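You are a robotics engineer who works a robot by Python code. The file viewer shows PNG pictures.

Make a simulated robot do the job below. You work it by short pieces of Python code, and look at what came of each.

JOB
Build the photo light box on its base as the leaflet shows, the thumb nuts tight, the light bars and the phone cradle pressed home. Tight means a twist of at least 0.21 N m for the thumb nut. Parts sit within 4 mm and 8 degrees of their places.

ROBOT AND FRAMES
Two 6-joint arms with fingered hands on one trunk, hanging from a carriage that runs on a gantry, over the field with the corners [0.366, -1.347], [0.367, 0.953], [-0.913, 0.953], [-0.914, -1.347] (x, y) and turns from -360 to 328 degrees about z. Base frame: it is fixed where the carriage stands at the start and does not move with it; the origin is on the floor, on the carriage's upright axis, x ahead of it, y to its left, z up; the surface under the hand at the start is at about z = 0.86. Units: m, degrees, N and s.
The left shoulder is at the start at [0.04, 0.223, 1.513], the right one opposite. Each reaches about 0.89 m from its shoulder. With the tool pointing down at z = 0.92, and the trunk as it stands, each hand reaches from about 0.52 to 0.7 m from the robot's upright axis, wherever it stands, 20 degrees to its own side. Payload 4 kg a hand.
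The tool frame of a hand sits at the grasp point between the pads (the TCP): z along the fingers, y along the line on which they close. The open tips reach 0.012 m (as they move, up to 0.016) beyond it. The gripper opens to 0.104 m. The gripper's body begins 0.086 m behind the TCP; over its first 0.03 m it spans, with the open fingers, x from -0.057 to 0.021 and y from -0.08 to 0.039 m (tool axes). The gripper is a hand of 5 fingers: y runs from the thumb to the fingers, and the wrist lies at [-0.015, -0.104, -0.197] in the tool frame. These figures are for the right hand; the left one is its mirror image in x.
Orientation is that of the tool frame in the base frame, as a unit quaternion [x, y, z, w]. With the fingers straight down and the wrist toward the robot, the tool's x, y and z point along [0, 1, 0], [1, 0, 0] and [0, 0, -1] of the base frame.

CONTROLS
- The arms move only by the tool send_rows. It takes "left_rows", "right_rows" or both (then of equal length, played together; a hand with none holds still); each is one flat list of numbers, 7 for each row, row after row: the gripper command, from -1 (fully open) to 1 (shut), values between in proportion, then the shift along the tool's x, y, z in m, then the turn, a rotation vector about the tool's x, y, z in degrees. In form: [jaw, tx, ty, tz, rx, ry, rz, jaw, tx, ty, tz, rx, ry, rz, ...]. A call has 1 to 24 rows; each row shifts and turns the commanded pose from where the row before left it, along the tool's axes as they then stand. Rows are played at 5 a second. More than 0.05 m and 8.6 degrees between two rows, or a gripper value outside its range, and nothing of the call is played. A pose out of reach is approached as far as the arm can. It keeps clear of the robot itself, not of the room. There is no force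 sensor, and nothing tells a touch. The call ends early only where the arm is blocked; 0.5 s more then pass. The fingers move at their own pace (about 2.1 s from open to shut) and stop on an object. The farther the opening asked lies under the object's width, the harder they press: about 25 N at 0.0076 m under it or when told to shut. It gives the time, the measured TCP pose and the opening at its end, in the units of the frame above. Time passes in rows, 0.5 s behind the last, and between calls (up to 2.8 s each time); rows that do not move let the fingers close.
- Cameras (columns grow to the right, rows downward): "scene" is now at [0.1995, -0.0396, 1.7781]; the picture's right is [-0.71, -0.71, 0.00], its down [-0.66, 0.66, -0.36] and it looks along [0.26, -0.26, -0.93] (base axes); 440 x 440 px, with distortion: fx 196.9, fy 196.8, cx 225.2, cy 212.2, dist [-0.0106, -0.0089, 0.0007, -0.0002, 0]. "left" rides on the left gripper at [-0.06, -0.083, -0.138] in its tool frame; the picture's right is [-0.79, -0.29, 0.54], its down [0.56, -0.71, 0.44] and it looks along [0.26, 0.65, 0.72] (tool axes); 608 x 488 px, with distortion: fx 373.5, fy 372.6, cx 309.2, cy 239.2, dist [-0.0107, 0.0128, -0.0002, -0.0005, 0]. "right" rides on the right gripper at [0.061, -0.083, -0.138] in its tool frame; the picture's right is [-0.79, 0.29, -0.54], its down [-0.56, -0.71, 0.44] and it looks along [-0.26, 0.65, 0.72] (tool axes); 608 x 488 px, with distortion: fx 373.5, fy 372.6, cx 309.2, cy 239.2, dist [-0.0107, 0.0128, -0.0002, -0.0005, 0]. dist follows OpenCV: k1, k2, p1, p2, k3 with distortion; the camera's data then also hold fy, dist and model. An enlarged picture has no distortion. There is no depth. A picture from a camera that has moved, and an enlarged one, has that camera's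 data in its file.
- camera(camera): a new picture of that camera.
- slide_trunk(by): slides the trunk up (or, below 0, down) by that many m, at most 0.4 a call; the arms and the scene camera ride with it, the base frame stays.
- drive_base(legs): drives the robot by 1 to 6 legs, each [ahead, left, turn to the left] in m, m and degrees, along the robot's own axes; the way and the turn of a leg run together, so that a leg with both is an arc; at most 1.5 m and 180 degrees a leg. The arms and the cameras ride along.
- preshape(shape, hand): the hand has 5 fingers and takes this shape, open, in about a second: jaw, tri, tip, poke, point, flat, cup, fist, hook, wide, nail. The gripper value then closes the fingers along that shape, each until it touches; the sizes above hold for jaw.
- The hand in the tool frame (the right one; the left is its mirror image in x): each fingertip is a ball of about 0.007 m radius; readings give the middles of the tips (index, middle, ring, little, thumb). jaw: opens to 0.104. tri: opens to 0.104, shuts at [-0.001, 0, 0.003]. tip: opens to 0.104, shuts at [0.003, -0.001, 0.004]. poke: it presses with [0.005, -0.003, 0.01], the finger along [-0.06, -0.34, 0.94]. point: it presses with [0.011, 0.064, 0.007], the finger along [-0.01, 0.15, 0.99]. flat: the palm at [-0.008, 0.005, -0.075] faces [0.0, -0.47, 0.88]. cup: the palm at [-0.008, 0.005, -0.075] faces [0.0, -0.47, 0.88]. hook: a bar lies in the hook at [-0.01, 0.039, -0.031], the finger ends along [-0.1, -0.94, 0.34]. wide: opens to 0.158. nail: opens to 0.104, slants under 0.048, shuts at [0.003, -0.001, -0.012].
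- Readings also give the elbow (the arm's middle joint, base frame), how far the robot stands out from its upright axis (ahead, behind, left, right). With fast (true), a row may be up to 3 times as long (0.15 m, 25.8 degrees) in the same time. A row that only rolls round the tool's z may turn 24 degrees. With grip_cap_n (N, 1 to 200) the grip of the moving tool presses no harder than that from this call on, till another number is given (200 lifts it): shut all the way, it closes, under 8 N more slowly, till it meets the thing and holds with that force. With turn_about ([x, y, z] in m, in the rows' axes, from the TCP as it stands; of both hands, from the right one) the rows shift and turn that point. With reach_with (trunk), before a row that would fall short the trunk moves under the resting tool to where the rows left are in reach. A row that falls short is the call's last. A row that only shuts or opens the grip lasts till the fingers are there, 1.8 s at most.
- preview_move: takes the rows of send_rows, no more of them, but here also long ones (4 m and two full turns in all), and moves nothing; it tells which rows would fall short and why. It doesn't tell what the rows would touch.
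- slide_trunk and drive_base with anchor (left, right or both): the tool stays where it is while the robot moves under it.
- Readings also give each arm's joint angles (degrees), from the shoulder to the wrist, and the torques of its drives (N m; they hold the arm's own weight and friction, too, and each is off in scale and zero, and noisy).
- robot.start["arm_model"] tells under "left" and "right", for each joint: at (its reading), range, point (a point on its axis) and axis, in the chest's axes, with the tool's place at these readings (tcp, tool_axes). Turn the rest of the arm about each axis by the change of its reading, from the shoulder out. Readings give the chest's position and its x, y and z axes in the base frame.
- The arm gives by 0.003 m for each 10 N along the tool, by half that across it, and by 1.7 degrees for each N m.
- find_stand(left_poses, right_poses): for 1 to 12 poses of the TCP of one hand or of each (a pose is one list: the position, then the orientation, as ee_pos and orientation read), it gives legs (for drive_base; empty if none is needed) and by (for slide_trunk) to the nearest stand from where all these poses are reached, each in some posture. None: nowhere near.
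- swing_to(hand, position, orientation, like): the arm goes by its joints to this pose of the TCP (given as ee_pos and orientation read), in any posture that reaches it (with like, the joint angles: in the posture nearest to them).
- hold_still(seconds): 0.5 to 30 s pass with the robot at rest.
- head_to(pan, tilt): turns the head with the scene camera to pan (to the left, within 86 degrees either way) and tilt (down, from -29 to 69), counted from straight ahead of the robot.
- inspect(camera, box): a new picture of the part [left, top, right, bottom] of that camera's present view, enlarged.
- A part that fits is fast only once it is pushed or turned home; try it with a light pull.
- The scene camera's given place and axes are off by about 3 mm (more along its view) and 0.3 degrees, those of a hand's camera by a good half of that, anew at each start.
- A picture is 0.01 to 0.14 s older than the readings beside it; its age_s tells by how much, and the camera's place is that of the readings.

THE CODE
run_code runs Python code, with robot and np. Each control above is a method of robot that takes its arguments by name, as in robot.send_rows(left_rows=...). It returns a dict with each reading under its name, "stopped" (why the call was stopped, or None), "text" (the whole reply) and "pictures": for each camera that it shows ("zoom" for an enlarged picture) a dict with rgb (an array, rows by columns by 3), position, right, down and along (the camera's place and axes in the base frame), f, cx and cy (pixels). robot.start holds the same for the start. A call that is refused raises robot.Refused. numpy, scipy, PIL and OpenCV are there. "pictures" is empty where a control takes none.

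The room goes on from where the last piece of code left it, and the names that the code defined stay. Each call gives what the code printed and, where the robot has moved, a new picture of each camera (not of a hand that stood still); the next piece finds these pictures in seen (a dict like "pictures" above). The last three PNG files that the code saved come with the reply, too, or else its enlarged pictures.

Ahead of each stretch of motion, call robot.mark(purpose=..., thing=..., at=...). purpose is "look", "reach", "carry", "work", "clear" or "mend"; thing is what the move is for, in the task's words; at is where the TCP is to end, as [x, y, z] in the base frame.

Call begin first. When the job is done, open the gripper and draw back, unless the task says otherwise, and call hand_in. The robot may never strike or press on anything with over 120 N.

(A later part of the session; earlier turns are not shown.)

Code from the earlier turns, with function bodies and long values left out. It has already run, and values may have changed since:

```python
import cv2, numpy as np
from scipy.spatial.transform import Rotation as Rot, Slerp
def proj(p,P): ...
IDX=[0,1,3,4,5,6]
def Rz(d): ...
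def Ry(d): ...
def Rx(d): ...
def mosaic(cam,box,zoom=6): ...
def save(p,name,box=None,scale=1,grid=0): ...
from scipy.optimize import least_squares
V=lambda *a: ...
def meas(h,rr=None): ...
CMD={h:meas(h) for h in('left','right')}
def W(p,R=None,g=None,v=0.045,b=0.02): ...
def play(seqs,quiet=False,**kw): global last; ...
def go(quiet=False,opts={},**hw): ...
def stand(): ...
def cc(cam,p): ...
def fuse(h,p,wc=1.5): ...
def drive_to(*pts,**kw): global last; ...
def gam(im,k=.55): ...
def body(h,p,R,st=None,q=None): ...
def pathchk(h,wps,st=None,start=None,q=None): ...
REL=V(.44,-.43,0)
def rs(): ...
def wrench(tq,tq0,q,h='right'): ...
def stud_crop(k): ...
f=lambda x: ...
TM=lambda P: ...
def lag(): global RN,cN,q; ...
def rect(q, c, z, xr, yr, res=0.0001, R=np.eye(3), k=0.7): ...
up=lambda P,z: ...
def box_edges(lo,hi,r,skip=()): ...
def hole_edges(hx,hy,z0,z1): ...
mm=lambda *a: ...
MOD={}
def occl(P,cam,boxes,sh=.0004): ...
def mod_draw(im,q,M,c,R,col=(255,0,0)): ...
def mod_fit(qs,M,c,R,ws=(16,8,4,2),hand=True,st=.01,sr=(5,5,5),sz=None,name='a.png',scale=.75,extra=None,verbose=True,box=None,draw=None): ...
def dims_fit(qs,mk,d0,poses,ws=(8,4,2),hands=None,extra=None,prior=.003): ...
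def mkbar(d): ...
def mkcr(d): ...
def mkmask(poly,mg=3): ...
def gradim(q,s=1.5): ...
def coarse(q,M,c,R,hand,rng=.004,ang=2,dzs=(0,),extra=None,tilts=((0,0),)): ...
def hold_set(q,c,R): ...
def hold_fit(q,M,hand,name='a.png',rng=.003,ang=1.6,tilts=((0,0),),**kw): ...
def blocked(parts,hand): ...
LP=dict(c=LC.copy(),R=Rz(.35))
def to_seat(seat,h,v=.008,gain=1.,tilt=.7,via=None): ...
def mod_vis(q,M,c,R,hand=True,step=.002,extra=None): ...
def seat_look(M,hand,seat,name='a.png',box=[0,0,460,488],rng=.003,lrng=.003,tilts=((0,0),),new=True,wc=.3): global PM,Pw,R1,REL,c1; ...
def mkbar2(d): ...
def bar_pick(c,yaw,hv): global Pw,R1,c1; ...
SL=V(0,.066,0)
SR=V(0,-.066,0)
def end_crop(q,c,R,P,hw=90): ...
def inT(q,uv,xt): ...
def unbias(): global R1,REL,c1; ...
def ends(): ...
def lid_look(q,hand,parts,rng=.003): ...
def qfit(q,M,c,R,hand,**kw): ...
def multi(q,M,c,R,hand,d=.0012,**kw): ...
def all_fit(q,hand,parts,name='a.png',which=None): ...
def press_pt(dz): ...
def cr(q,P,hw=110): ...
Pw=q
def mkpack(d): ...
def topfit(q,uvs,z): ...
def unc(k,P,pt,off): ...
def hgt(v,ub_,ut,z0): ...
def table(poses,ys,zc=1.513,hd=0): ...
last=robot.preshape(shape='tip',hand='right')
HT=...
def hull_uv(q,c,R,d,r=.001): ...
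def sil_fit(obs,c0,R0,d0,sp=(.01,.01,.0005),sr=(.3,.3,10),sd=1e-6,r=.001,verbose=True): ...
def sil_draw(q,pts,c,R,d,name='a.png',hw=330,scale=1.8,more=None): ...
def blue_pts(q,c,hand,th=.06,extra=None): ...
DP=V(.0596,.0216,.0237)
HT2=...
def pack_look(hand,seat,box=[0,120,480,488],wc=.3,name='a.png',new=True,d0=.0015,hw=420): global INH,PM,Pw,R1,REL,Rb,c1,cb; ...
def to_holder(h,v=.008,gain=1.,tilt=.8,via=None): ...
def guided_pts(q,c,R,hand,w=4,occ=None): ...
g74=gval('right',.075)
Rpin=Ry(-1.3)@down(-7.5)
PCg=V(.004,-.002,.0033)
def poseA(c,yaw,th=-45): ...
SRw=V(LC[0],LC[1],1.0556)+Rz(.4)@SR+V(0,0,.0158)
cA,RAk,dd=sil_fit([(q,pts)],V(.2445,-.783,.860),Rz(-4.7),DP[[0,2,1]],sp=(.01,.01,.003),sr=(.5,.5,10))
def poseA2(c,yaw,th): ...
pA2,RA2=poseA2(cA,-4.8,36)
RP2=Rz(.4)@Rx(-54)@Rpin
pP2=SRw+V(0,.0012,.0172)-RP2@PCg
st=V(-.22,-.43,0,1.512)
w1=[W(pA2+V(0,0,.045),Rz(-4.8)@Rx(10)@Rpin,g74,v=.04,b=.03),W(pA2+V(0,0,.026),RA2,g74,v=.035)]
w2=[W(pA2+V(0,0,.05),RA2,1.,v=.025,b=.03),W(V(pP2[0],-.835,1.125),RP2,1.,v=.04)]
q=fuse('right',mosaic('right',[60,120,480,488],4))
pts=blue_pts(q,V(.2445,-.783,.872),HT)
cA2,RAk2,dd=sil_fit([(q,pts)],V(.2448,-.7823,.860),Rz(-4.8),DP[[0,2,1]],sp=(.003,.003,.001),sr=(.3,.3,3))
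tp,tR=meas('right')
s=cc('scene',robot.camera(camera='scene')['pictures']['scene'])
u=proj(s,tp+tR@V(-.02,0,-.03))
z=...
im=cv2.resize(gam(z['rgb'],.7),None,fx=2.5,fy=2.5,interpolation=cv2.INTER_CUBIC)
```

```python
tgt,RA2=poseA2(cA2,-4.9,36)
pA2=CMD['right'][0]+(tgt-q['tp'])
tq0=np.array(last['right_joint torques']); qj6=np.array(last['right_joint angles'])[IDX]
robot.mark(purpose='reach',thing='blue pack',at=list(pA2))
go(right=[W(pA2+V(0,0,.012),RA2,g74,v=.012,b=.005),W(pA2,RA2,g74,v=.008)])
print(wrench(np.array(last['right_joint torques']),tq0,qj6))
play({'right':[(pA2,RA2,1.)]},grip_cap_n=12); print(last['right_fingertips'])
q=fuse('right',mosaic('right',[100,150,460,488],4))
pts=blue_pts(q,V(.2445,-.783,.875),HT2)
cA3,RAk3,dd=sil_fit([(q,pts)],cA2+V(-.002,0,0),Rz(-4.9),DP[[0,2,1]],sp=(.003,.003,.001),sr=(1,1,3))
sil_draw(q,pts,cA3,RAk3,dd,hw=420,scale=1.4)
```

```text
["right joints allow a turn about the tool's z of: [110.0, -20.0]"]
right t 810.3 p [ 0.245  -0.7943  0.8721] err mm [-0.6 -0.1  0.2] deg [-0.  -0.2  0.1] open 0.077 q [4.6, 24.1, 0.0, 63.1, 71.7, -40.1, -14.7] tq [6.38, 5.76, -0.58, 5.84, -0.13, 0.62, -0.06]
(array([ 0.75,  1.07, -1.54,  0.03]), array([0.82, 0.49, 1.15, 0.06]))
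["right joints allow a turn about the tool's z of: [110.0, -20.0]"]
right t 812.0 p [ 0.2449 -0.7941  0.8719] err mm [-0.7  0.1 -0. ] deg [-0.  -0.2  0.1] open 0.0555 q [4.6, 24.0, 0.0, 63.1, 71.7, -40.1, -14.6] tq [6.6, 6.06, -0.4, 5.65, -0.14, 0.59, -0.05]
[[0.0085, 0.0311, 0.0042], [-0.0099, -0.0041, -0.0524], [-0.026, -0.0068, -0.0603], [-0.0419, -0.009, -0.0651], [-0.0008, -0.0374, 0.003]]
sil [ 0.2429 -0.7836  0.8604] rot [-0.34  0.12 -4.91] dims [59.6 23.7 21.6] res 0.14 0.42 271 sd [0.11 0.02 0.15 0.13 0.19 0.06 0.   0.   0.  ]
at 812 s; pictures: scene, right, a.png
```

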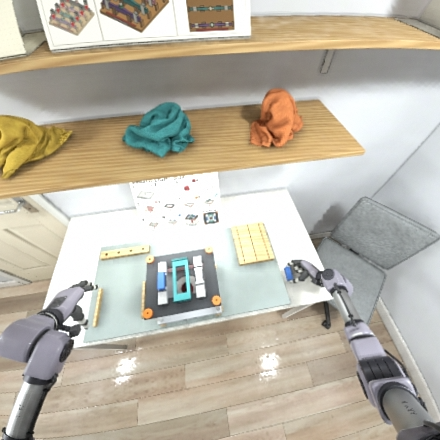

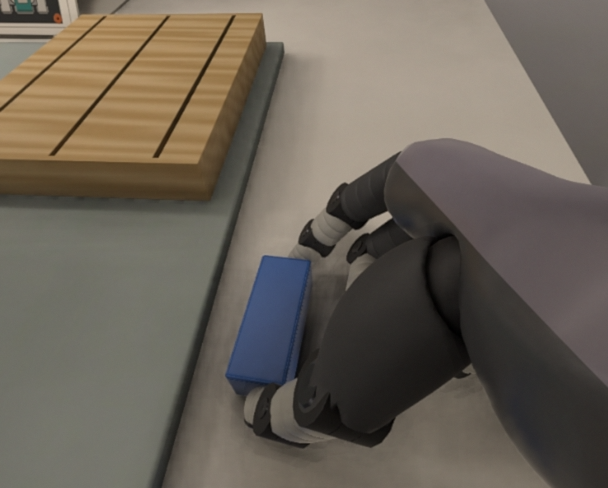

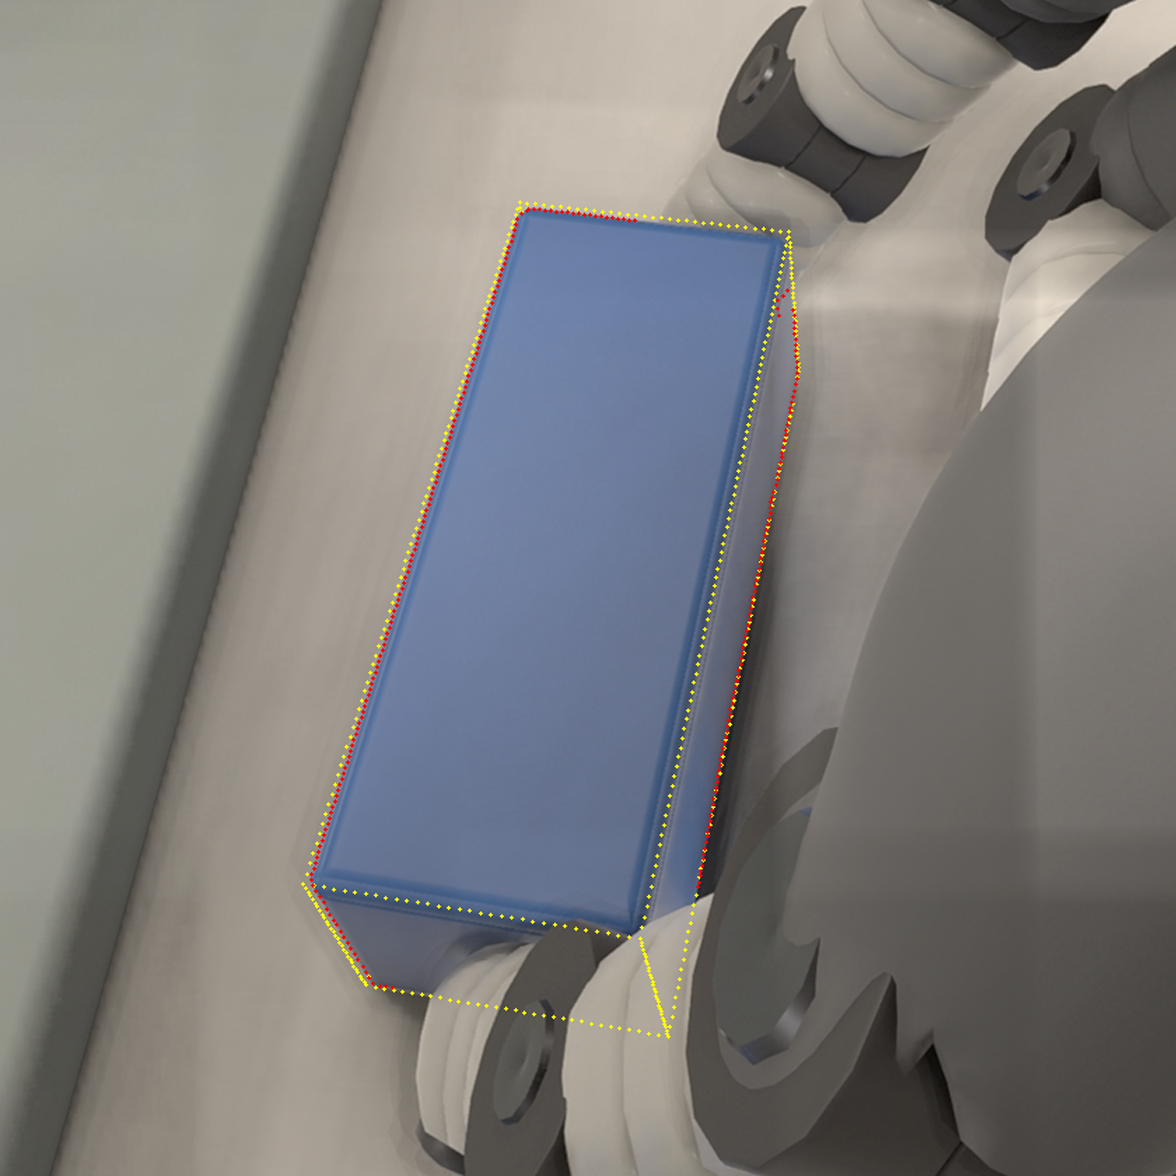

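```python
cU=cA3+RAk3@V(0,DP[2]/2,DP[1]/2); RU=RAk3@Rx(90)
INH=(q['tR'].T@(cU-q['tp']),q['tR'].T@RU); print(INH[0]*1e3)
RP2=Ry(.1)@Rx(.1)@Rz(.35)@INH[1].T; SRw=V(.2415,-.3186,1.0556)+Rz(.35)@SR+V(0,0,.0158); pP2=SRw-RP2@INH[0]; print(pP2,Rot.from_matrix(RP2@Rpin.T).as_rotvec(degrees=True))
robot.mark(purpose='carry',thing='blue pack',at=list(pP2))
w=[W(pA2+V(0,0,.05),RA2,1.,v=.022,b=.03),W(V(pP2[0],-.83,pP2[2]+.028),RP2,1.,v=.04)]
print(pathchk('right',w)); go(right=w)
q=fuse('right',robot.camera(camera='right')['pictures']['right']); save(q['rgb'],'a.png')
```

```text
[16.2874 -5.3984 13.7683]
[ 0.2449 -0.3834  1.0932] [-53.5727  -0.0691   0.609 ]
(18, ((0.045, 'thumb', 'table'), array([ 0.246, -0.794,  0.881])), 1.05)
["right joints allow a turn about the tool's z of: [130.0, -100.0]"]
right t 816.1 p [ 0.2444 -0.8297  1.1214] err mm [-0.5  0.3  0.2] deg [-0.2 -0.   0. ] open 0.0538 q [-2.9, -2.9, 0.0, 102.3, -56.2, -56.5, -0.9] tq [5.66, 0.85, 0.05, 7.85, -1.18, 0.77, 0.02]
at 816 s; pictures: scene, right, a.png
```

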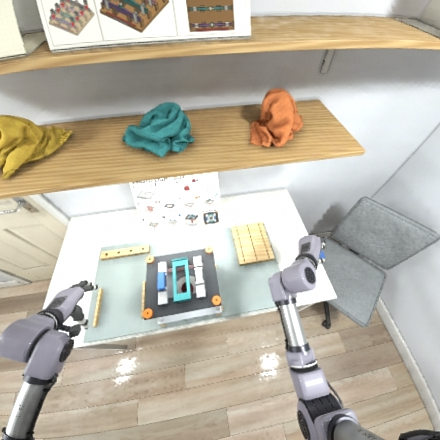

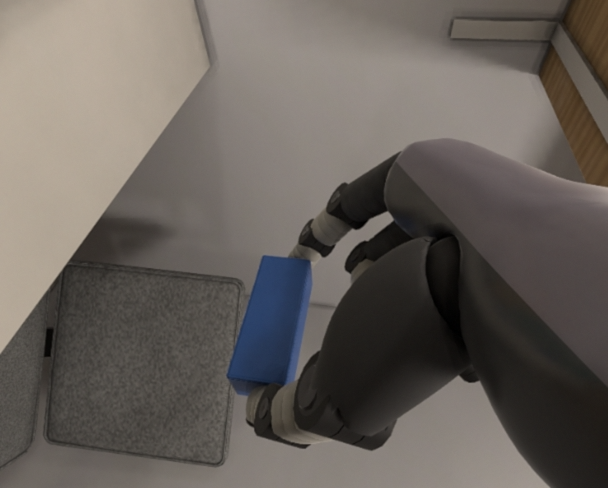

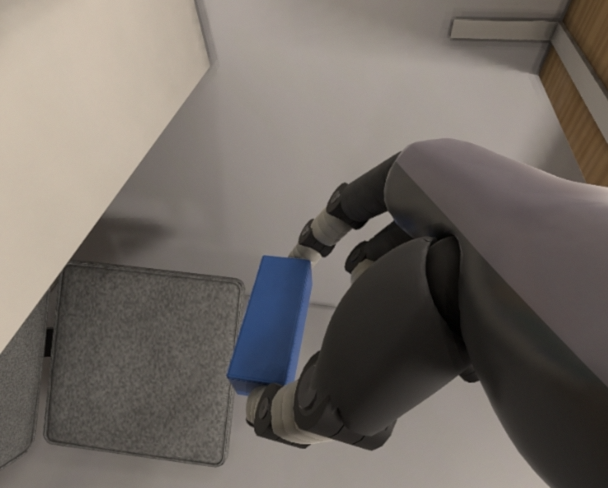

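```python
dy=pP2[1]+.83; st=stand()+V(0,dy,0,0)
print(pathchk('right',[W(pP2,RP2,1.,v=.01)],st,(pP2+V(0,0,.028),RP2)))
S,Q,ok,mg=body('right',pP2,RP2,st)
for n,P,r in S:
    if P[0]>.05: print(n,P.round(3),r,round(P[2]-r,3))
PMa=mosaic('right',[180,220,360,420],5); qa_=fuse('right',PMa)
c1=qa_['tp']+qa_['tR']@INH[0]; R1=qa_['tR']@INH[1]
pts=guided_pts(qa_,c1,R1,HT2,w=8); c1,R1,_=sil_fit([(qa_,pts)],c1,R1,DP,sp=(.001,.001,.001),sr=(1,1,2)); INH=(qa_['tR'].T@(c1-qa_['tp']),qa_['tR'].T@R1); print(INH[0]*1e3)
sil_draw(qa_,pts,c1,R1,DP,hw=450,scale=1.2)
```

```text
(4, ((0.007, 'cam', 'box'), array([ 0.245, -0.383,  1.093])), 1.36)
fore [ 0.078 -0.194  1.154] 0.048 1.106
fore [ 0.107 -0.194  1.156] 0.048 1.108
wrist [ 0.138 -0.192  1.156] 0.046 1.11
wrist [ 0.136 -0.209  1.181] 0.046 1.135
wrist [ 0.134 -0.228  1.21 ] 0.046 1.164
wrist [ 0.132 -0.242  1.231] 0.046 1.185
neck [ 0.164 -0.264  1.189] 0.038 1.151
neck [ 0.195 -0.295  1.173] 0.04 1.133
palm [ 0.235 -0.317  1.163] 0.04 1.123
cam [ 0.159 -0.224  1.119] 0.032 1.087
thumb [ 0.193 -0.334  1.125] 0.026 1.099
sil [ 0.2416 -0.831   1.0995] rot [0.16 0.58 0.86] dims [59.6 21.6 23.7] res 0.11 0.26 332 sd [0.06 0.12 0.03 0.08 0.04 0.15 0.   0.   0.  ]
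[16.0055 -5.3128 13.8819]
at 816 s; pictures: a.png
```

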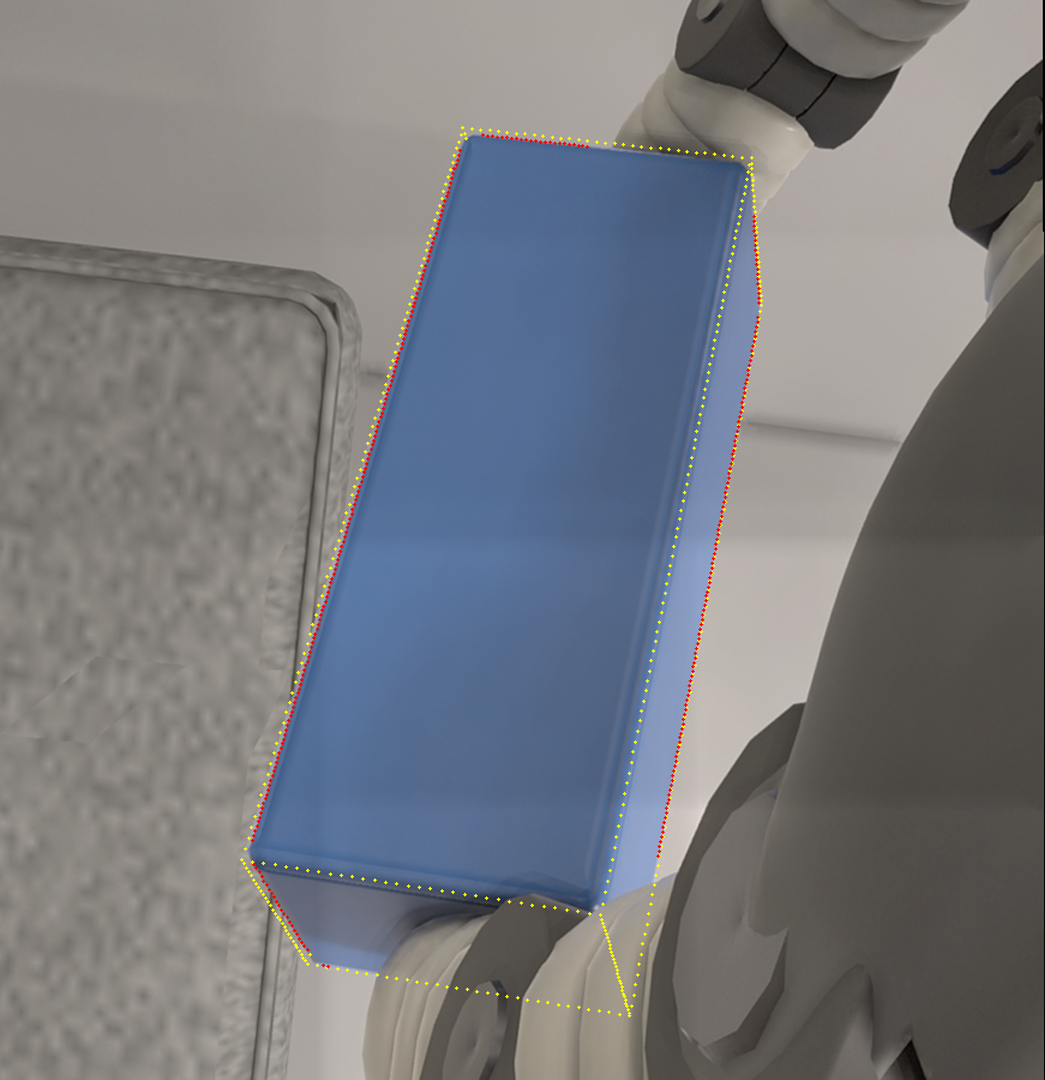

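```python
drive_to((-.22,stand()[1]+dy))
LG=V(.2415,-.3186,1.0556)
d,a=pack_look(HT2,SR,box=[0,0,480,488],gw=8,d0=.003,hw=600)
im=gam(Pw['rgb'],.7); mod_draw(im,Pw,MOD['lid'],LP['c'],LP['R'],(0,255,0)); mod_draw(im,Pw,MOD['bar'],cb,Rb); mod_draw(im,Pw,MOD['pack'],c1,R1,(255,255,0)); save(im,'a.png',scale=.8)
```

```text
stand [-0.2192  0.0208 -0.2005  1.513 ]
left [0.196  0.4196 1.0995]
right [ 0.2428 -0.3802  1.1207]
sil [ 0.2399 -0.3817  1.0988] rot [ 0.18 -0.18  0.62] dims [59.6 21.6 23.7] res 0.12 0.26 265 sd [0.07 0.14 0.03 0.1  0.07 0.23 0.   0.   0.  ]
  in hand [16.33 -5.29 14.11]
  lid [ 0.2393 -0.315   1.0571] [ 0.16  0.08 -0.03] 0.28
  bar vs seat [ 1.3  -2.07 -0.56] [-0.02 -0.12  0.32] 0.7
== pack off holder mm [-0.64  1.48 26.62] deg [ 0.04 -0.15  0.33] tq [6.02, 0.59, -0.23, 8.14, -1.18, 0.84, -0.04]
at 819 s; pictures: scene, right, left, a.png
```

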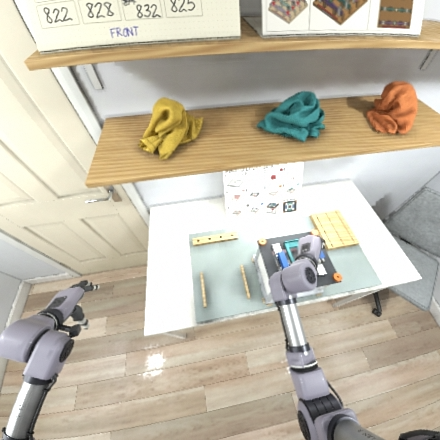

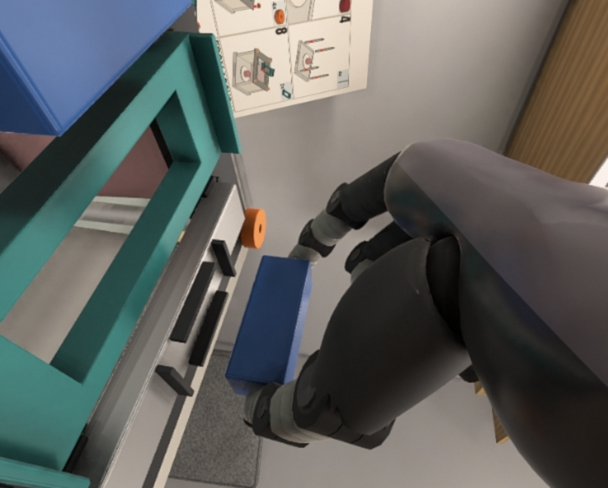

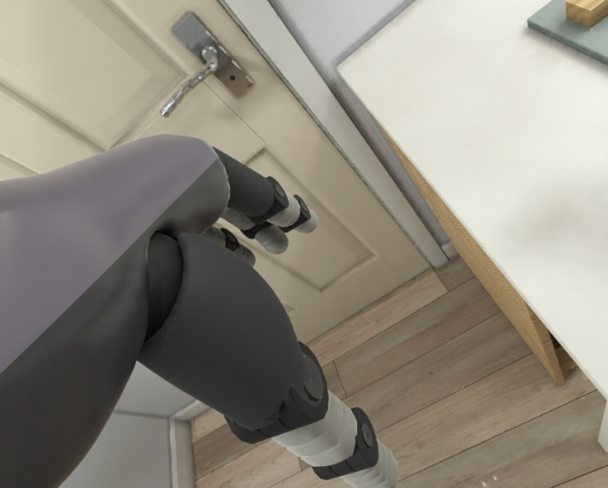

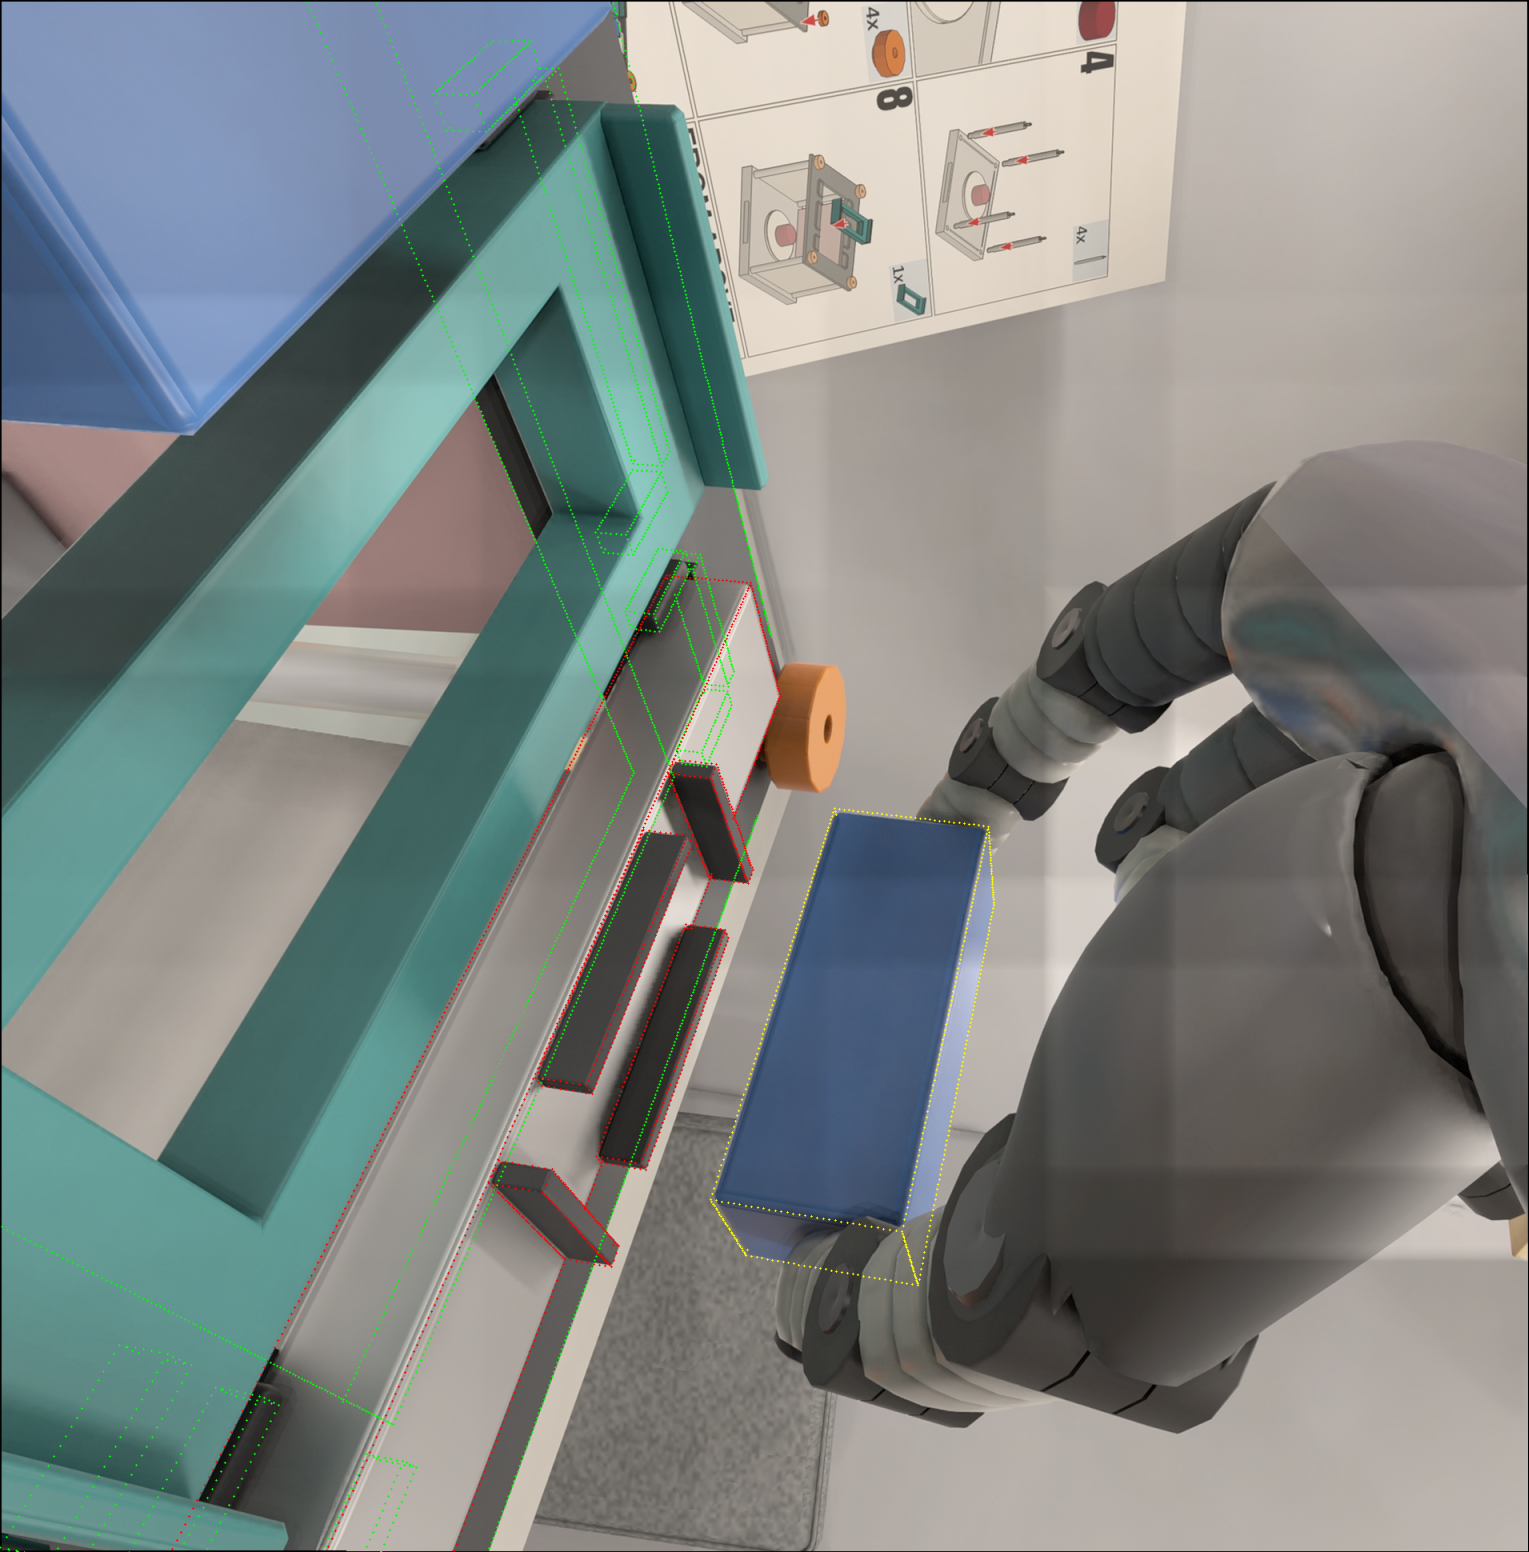

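```python
def union(parts):
    B=[];E=[]
    for m,c in parts:
        B+=[(lo+c,hi+c) for lo,hi in m['boxes']]; E+=[(A+c,B_+c,n1,n2,r) for A,B_,n1,n2,r in m['edges']]
    return dict(boxes=B,edges=E,draw=[])
MOD['top']=union([(MOD['lid'],V(0,0,0)),(MOD['cradle'],V(-.0002,.0003,0)),(MOD['bar'],SR)])
def look2(name='a.png',new=True,wc=.3,gw=6,start=None):
    global Pw,c1,R1,cb,Rb,PM,INH,REL,LG
    if new: PM=mosaic('right',[0,0,400,488],4)
    Pw=fuse('right',PM,wc)
    c1=Pw['tp']+Pw['tR']@INH[0]; R1=Pw['tR']@INH[1]
    pts=guided_pts(Pw,c1,R1,HT2,w=gw)
    c1,R1,_=sil_fit([(Pw,pts)],c1,R1,DP,sp=(.0005,.0005,.0005),sr=(1,1,1)); print('  in hand',(Pw['tR'].T@(c1-Pw['tp'])*1e3).round(2))
    RL=Ry(.1)@Rx(.1)@Rz(.33); L=LG.copy()
    hm=blocked([(MOD['pack'],c1,R1),(mkpack(DP+.003),L+RL@(SL+V(0,0,.0158)),RL)],HT2)
    L,RL=coarse(Pw,MOD['top'],L,RL,hm,rng=.002,ang=.3,dzs=np.arange(-.0015,.0016,.0005))
    e,L,RL=qfit(Pw,MOD['top'],L,RL,hm,ws=(10,6,4,2),sr=(.3,.3,.5),sz=.003); LP['c'],LP['R']=L,RL; LG=L.copy()
    print('  top',L.round(4),Rot.from_matrix(RL).as_rotvec(degrees=True).round(2),round(e,2))
    hm2=blocked([(MOD['pack'],c1,R1),(MOD['cradle'],L,RL),(MOD['lid'],L,RL)],HT2)
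    e,cb,Rb=qfit(Pw,MOD['bar'],L+RL@SR,RL,hm2,ws=(6,4,2),sr=(.2,.2,.3),sz=.001)
    print('  bar vs seat',((RL.T@(cb-L)-SR)*1e3).round(2),Rot.from_matrix(RL.T@Rb).as_rotvec(degrees=True).round(2),round(e,2))
    for nm,(c,R) in dict(top=(L+RL@SR,RL),bar=(cb,Rb)).items():
        d=R.T@(c1-c)-V(0,0,.0158); a=Rot.from_matrix(R.T@R1).as_rotvec(degrees=True); print('== by',nm,(d*1e3).round(2),a.round(2))
    print(last['right_joint torques'])
    im=gam(Pw['rgb'],.7); mod_draw(im,Pw,MOD['cradle'],L,RL,(0,255,0)); mod_draw(im,Pw,MOD['bar'],cb,Rb); mod_draw(im,Pw,MOD['pack'],c1,R1,(255,255,0))
    if name: save(im,name,scale=.8)
LG=V(.2402,-.3175,1.0562)
look2(new=False)
```

```text
sil [ 0.2399 -0.3817  1.0988] rot [ 0.17 -0.19  0.56] dims [59.6 21.6 23.7] res 0.11 0.27 267 sd [0.06 0.13 0.03 0.1  0.06 0.2  0.   0.   0.  ]
  in hand [16.34 -5.28 14.11]
  top [ 0.2411 -0.3188  1.0558] [ 0.2  -0.04  0.77] 1.64
  bar vs seat [-0.69  0.48  0.26] [-0.22 -0.21  0.  ] 0.64
== by top [-2.    3.28 27.43] [-0.03 -0.15 -0.22]
== by bar [-1.15  2.64 27.18] [ 0.18  0.07 -0.22]
[6.02, 0.59, -0.23, 8.14, -1.18, 0.84, -0.04]
at 819 s; pictures: a.png
```

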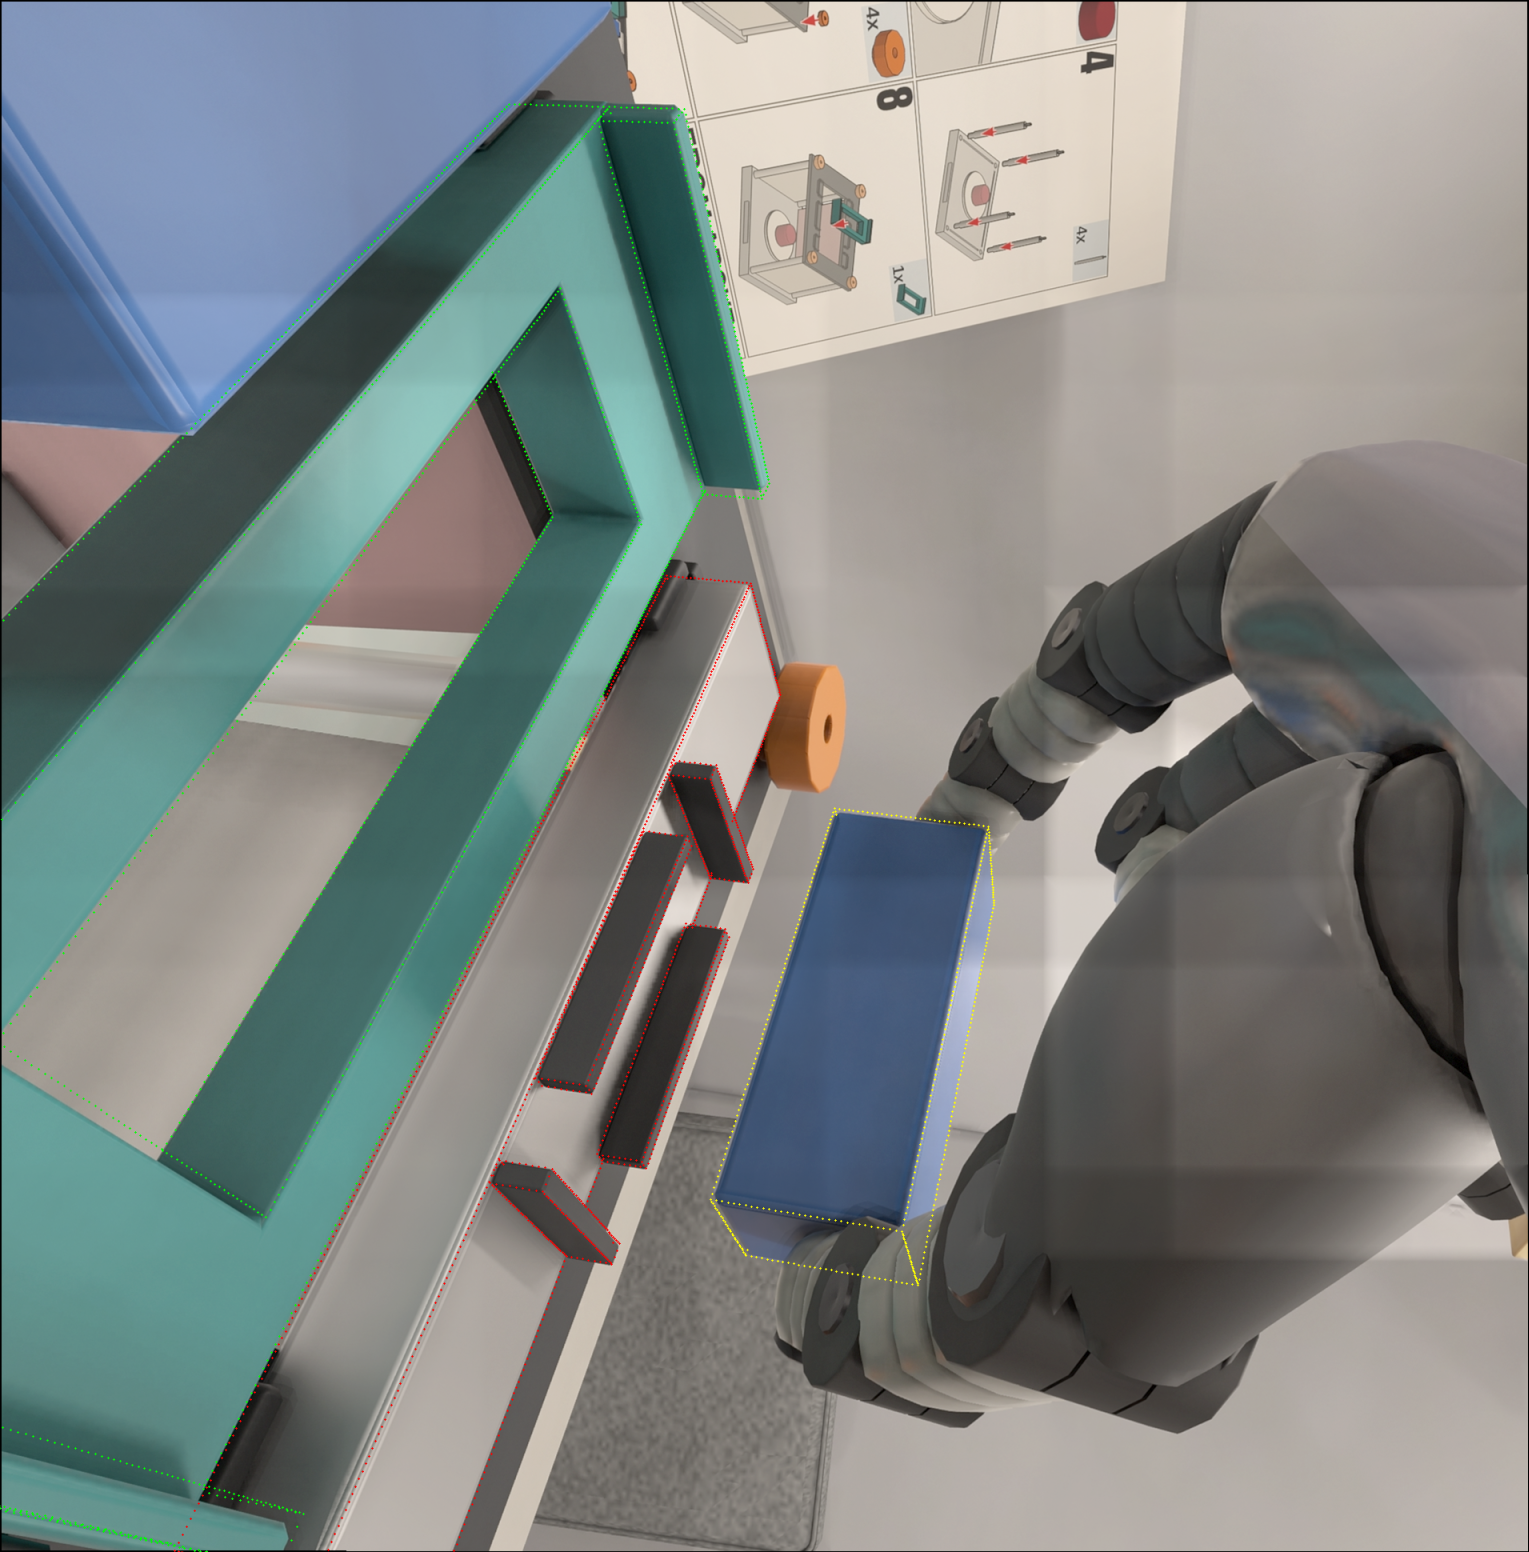

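```python
P3=np.array([[.0497,.0181,.0137],[.0497,-.0181,.0137],[-.0497,-.0181,.0137],[.0497,-.0181,0],[.0705,-.0288,.0137],[.0705,.0288,.0137]])+V(-.0002,.0003,0)
U=np.array([[561,287],[640,517],[262,1220],[551,512],[705,485],[602,118]])/.8
def pnp(P3,U,L,RL,q):
    f=lambda x:np.r_[(proj(q,L+x[:3]+P3@(Rot.from_rotvec(x[3:],degrees=True).as_matrix()@RL).T)-U).ravel(),x[3:]/.1]
    s=least_squares(f,np.zeros(6),x_scale=[.001]*3+[1]*3); print(s.fun.round(1)); return L+s.x[:3],Rot.from_rotvec(s.x[3:],degrees=True).as_matrix()@RL
L,RL=pnp(P3,U,LG,Ry(.1)@Rx(.1)@Rz(.33),Pw); print(L,Rot.from_matrix(RL).as_rotvec(degrees=True))
hm=blocked([(MOD['pack'],c1,R1),(mkpack(DP+.003),L+RL@(SL+V(0,0,.0158)),RL)],HT2)
for ws in((16,8,4,2),(8,4,2)):
    L2,RL2=mod_fit(Pw,MOD['top'],L,RL,hand=hm,ws=ws,sr=(.3,.3,.5),sz=.003,name='a.png',scale=.8)
    print((RL2.T@(c1-L2)-SR-V(0,0,.0158))*1e3,Rot.from_matrix(RL2.T@R1).as_rotvec(degrees=True))
```

```text
[ 0.4 -4.7  1.6  5.7  0.7 -2.6  1.5  2.6 -1.3  7.5 -2.9 -4.6  2.8 -1.9  3.9]
[ 0.2409 -0.3181  1.0563] [ 0.3745 -0.0886  0.7221]
fit [ 0.2402 -0.3184  1.0562] rot [ 0.42 -0.09  0.9 ] res 0.91 2.03 [42, 22, 16, 71, 7, 16, 4, 48, 16, 47, 17, 47, 12, 41, 60, 13, 4, 18, 18, 18, 18, 13, 13, 13, 13] sd [0.05 0.1  0.09 0.04 0.04 0.05]
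[-1.2678  2.998  27.2153] [-0.2526 -0.0946 -0.3441]
fit [ 0.2411 -0.3187  1.0559] rot [ 0.29 -0.05  0.68] res 1.02 1.91 [42, 23, 16, 71, 7, 16, 9, 48, 17, 48, 17, 47, 12, 42, 60, 13, 4, 18, 18, 18, 18, 13, 13, 13, 13] sd [0.04 0.11 0.09 0.05 0.05 0.06]
[-1.9117  3.2788 27.4359] [-0.1258 -0.1386 -0.1248]
at 819 s; pictures: a.png
```

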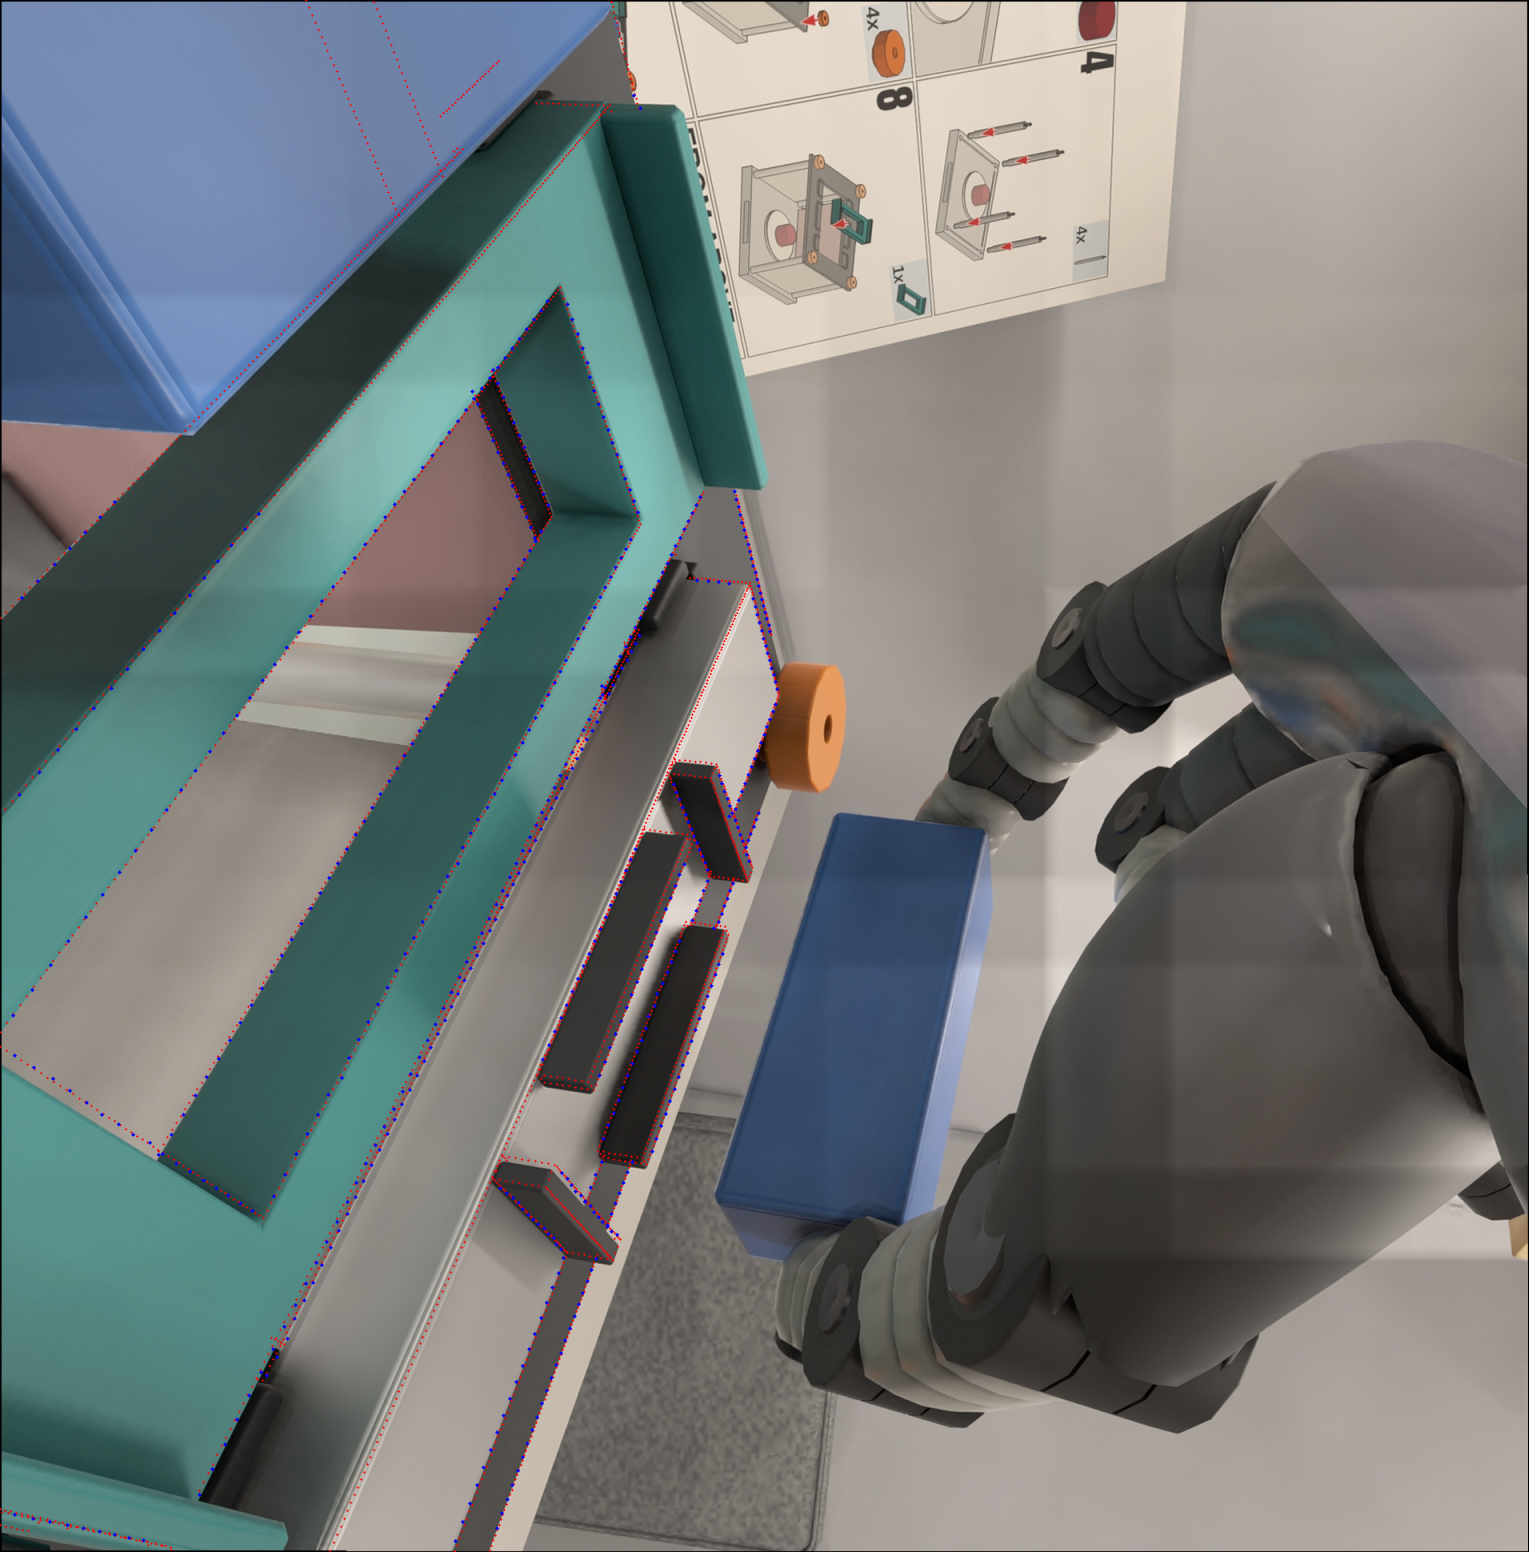

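```python
rs(); robot.mark(purpose='carry',thing='blue pack',at=[0.244,-0.383,1.093])
go(right=[W(CMD['right'][0]+V(.001,-.0023,-.0175),CMD['right'][1],v=.01)])
def look3(name='a.png',new=True,wc=.3,gw=6,dz=0):
    global Pw,c1,R1,cb,Rb,PM
    if new: PM=mosaic('right',[40,120,400,488],5)
    Pw=fuse('right',PM,wc)
    c1=Pw['tp']+Pw['tR']@INH[0]; R1=Pw['tR']@INH[1]
    pts=guided_pts(Pw,c1,R1,HT2,w=gw)
    c1,R1,_=sil_fit([(Pw,pts)],c1,R1,DP,sp=(.0005,.0005,.0005),sr=(1,1,1)); print('  in hand',(Pw['tR'].T@(c1-Pw['tp'])*1e3).round(2))
    RL=Ry(0)@Rx(.1)@Rz(.55); L=V(.2402,-.3178,1.056)
    hm=blocked([(MOD['pack'],c1,R1),(MOD['cradle'],L,RL),(MOD['lid'],L,RL)],HT2)
    c0,R0=coarse(Pw,MOD['bar'],L+RL@SR,RL,hm,rng=.002,ang=.3,dzs=np.arange(-.0015,.0016,.0005))
    vd=(c0+V(0,0,.02)-Pw['position']); vd/=np.linalg.norm(vd); out=[]
    for s in(-.002,0,.002):
        e,cb,Rb=qfit(Pw,MOD['bar'],c0+vd*s,R0,hm,ws=(8,6,4,2),sr=(.2,.2,.4),sz=.003); out.append((e,cb,Rb))
        d=Rb.T@(c1-cb)-V(0,0,.0158); a=Rot.from_matrix(Rb.T@R1).as_rotvec(degrees=True); print('== ',round(e,2),cb.round(4),Rot.from_matrix(Rb).as_rotvec(degrees=True).round(2),'off',(d*1e3).round(2),a.round(2))
    e,cb,Rb=min(out,key=lambda o:o[0]); print(last['right_joint torques'])
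    if name: sil_draw(Pw,pts,c1,R1,DP,name,hw=520,scale=1.4,more=lambda im:mod_draw(im,Pw,MOD['bar'],cb,Rb))
look3()
def scene_zoom(P,hw=14,name='b.png'):
    s=cc('scene',robot.camera(camera='scene')['pictures']['scene']); u=proj(s,P)
    z=cc('scene',robot.inspect(camera='scene',box=[int(u[0])-hw,int(u[1])-hw,int(u[0])+hw,int(u[1])+hw])['pictures']['zoom']); save(gam(z['rgb'],.9),name,scale=2); return z
z=scene_zoom(c1,20)
```

```text
["right joints allow a turn about the tool's z of: [130.0, -110.0]"]
right t 819.7 p [ 0.2442 -0.382   1.1051] err mm [-0.2  1.2  1.4] deg [-0.  -0.  -0.1] open 0.0544 q [-3.4, -2.0, 0.0, 99.3, -57.3, -54.7, 2.7] tq [6.13, 0.32, -0.31, 7.51, -1.28, 0.89, 0.1]
sil [ 0.2416 -0.3837  1.0824] rot [ 0.55 -0.14  0.65] dims [59.6 21.6 23.7] res 0.09 0.27 335 sd [0.05 0.11 0.03 0.08 0.04 0.15 0.   0.   0.  ]
  in hand [16.33 -5.36 14.03]
==  1.37 [ 0.2417 -0.3837  1.0564] [-0.27 -0.01  0.36] off [-0.17 -0.12 10.17] [ 0.82 -0.13  0.29]
==  1.3 [ 0.2417 -0.3837  1.0564] [-0.27 -0.01  0.34] off [-0.16 -0.16 10.16] [ 0.82 -0.13  0.3 ]
==  1.42 [ 0.2417 -0.3838  1.0564] [-0.28 -0.01  0.37] off [-0.19 -0.1  10.19] [ 0.83 -0.13  0.28]
[6.13, 0.32, -0.31, 7.51, -1.28, 0.89, 0.1]
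at 820 s; pictures: scene, right, a.png, b.png
```

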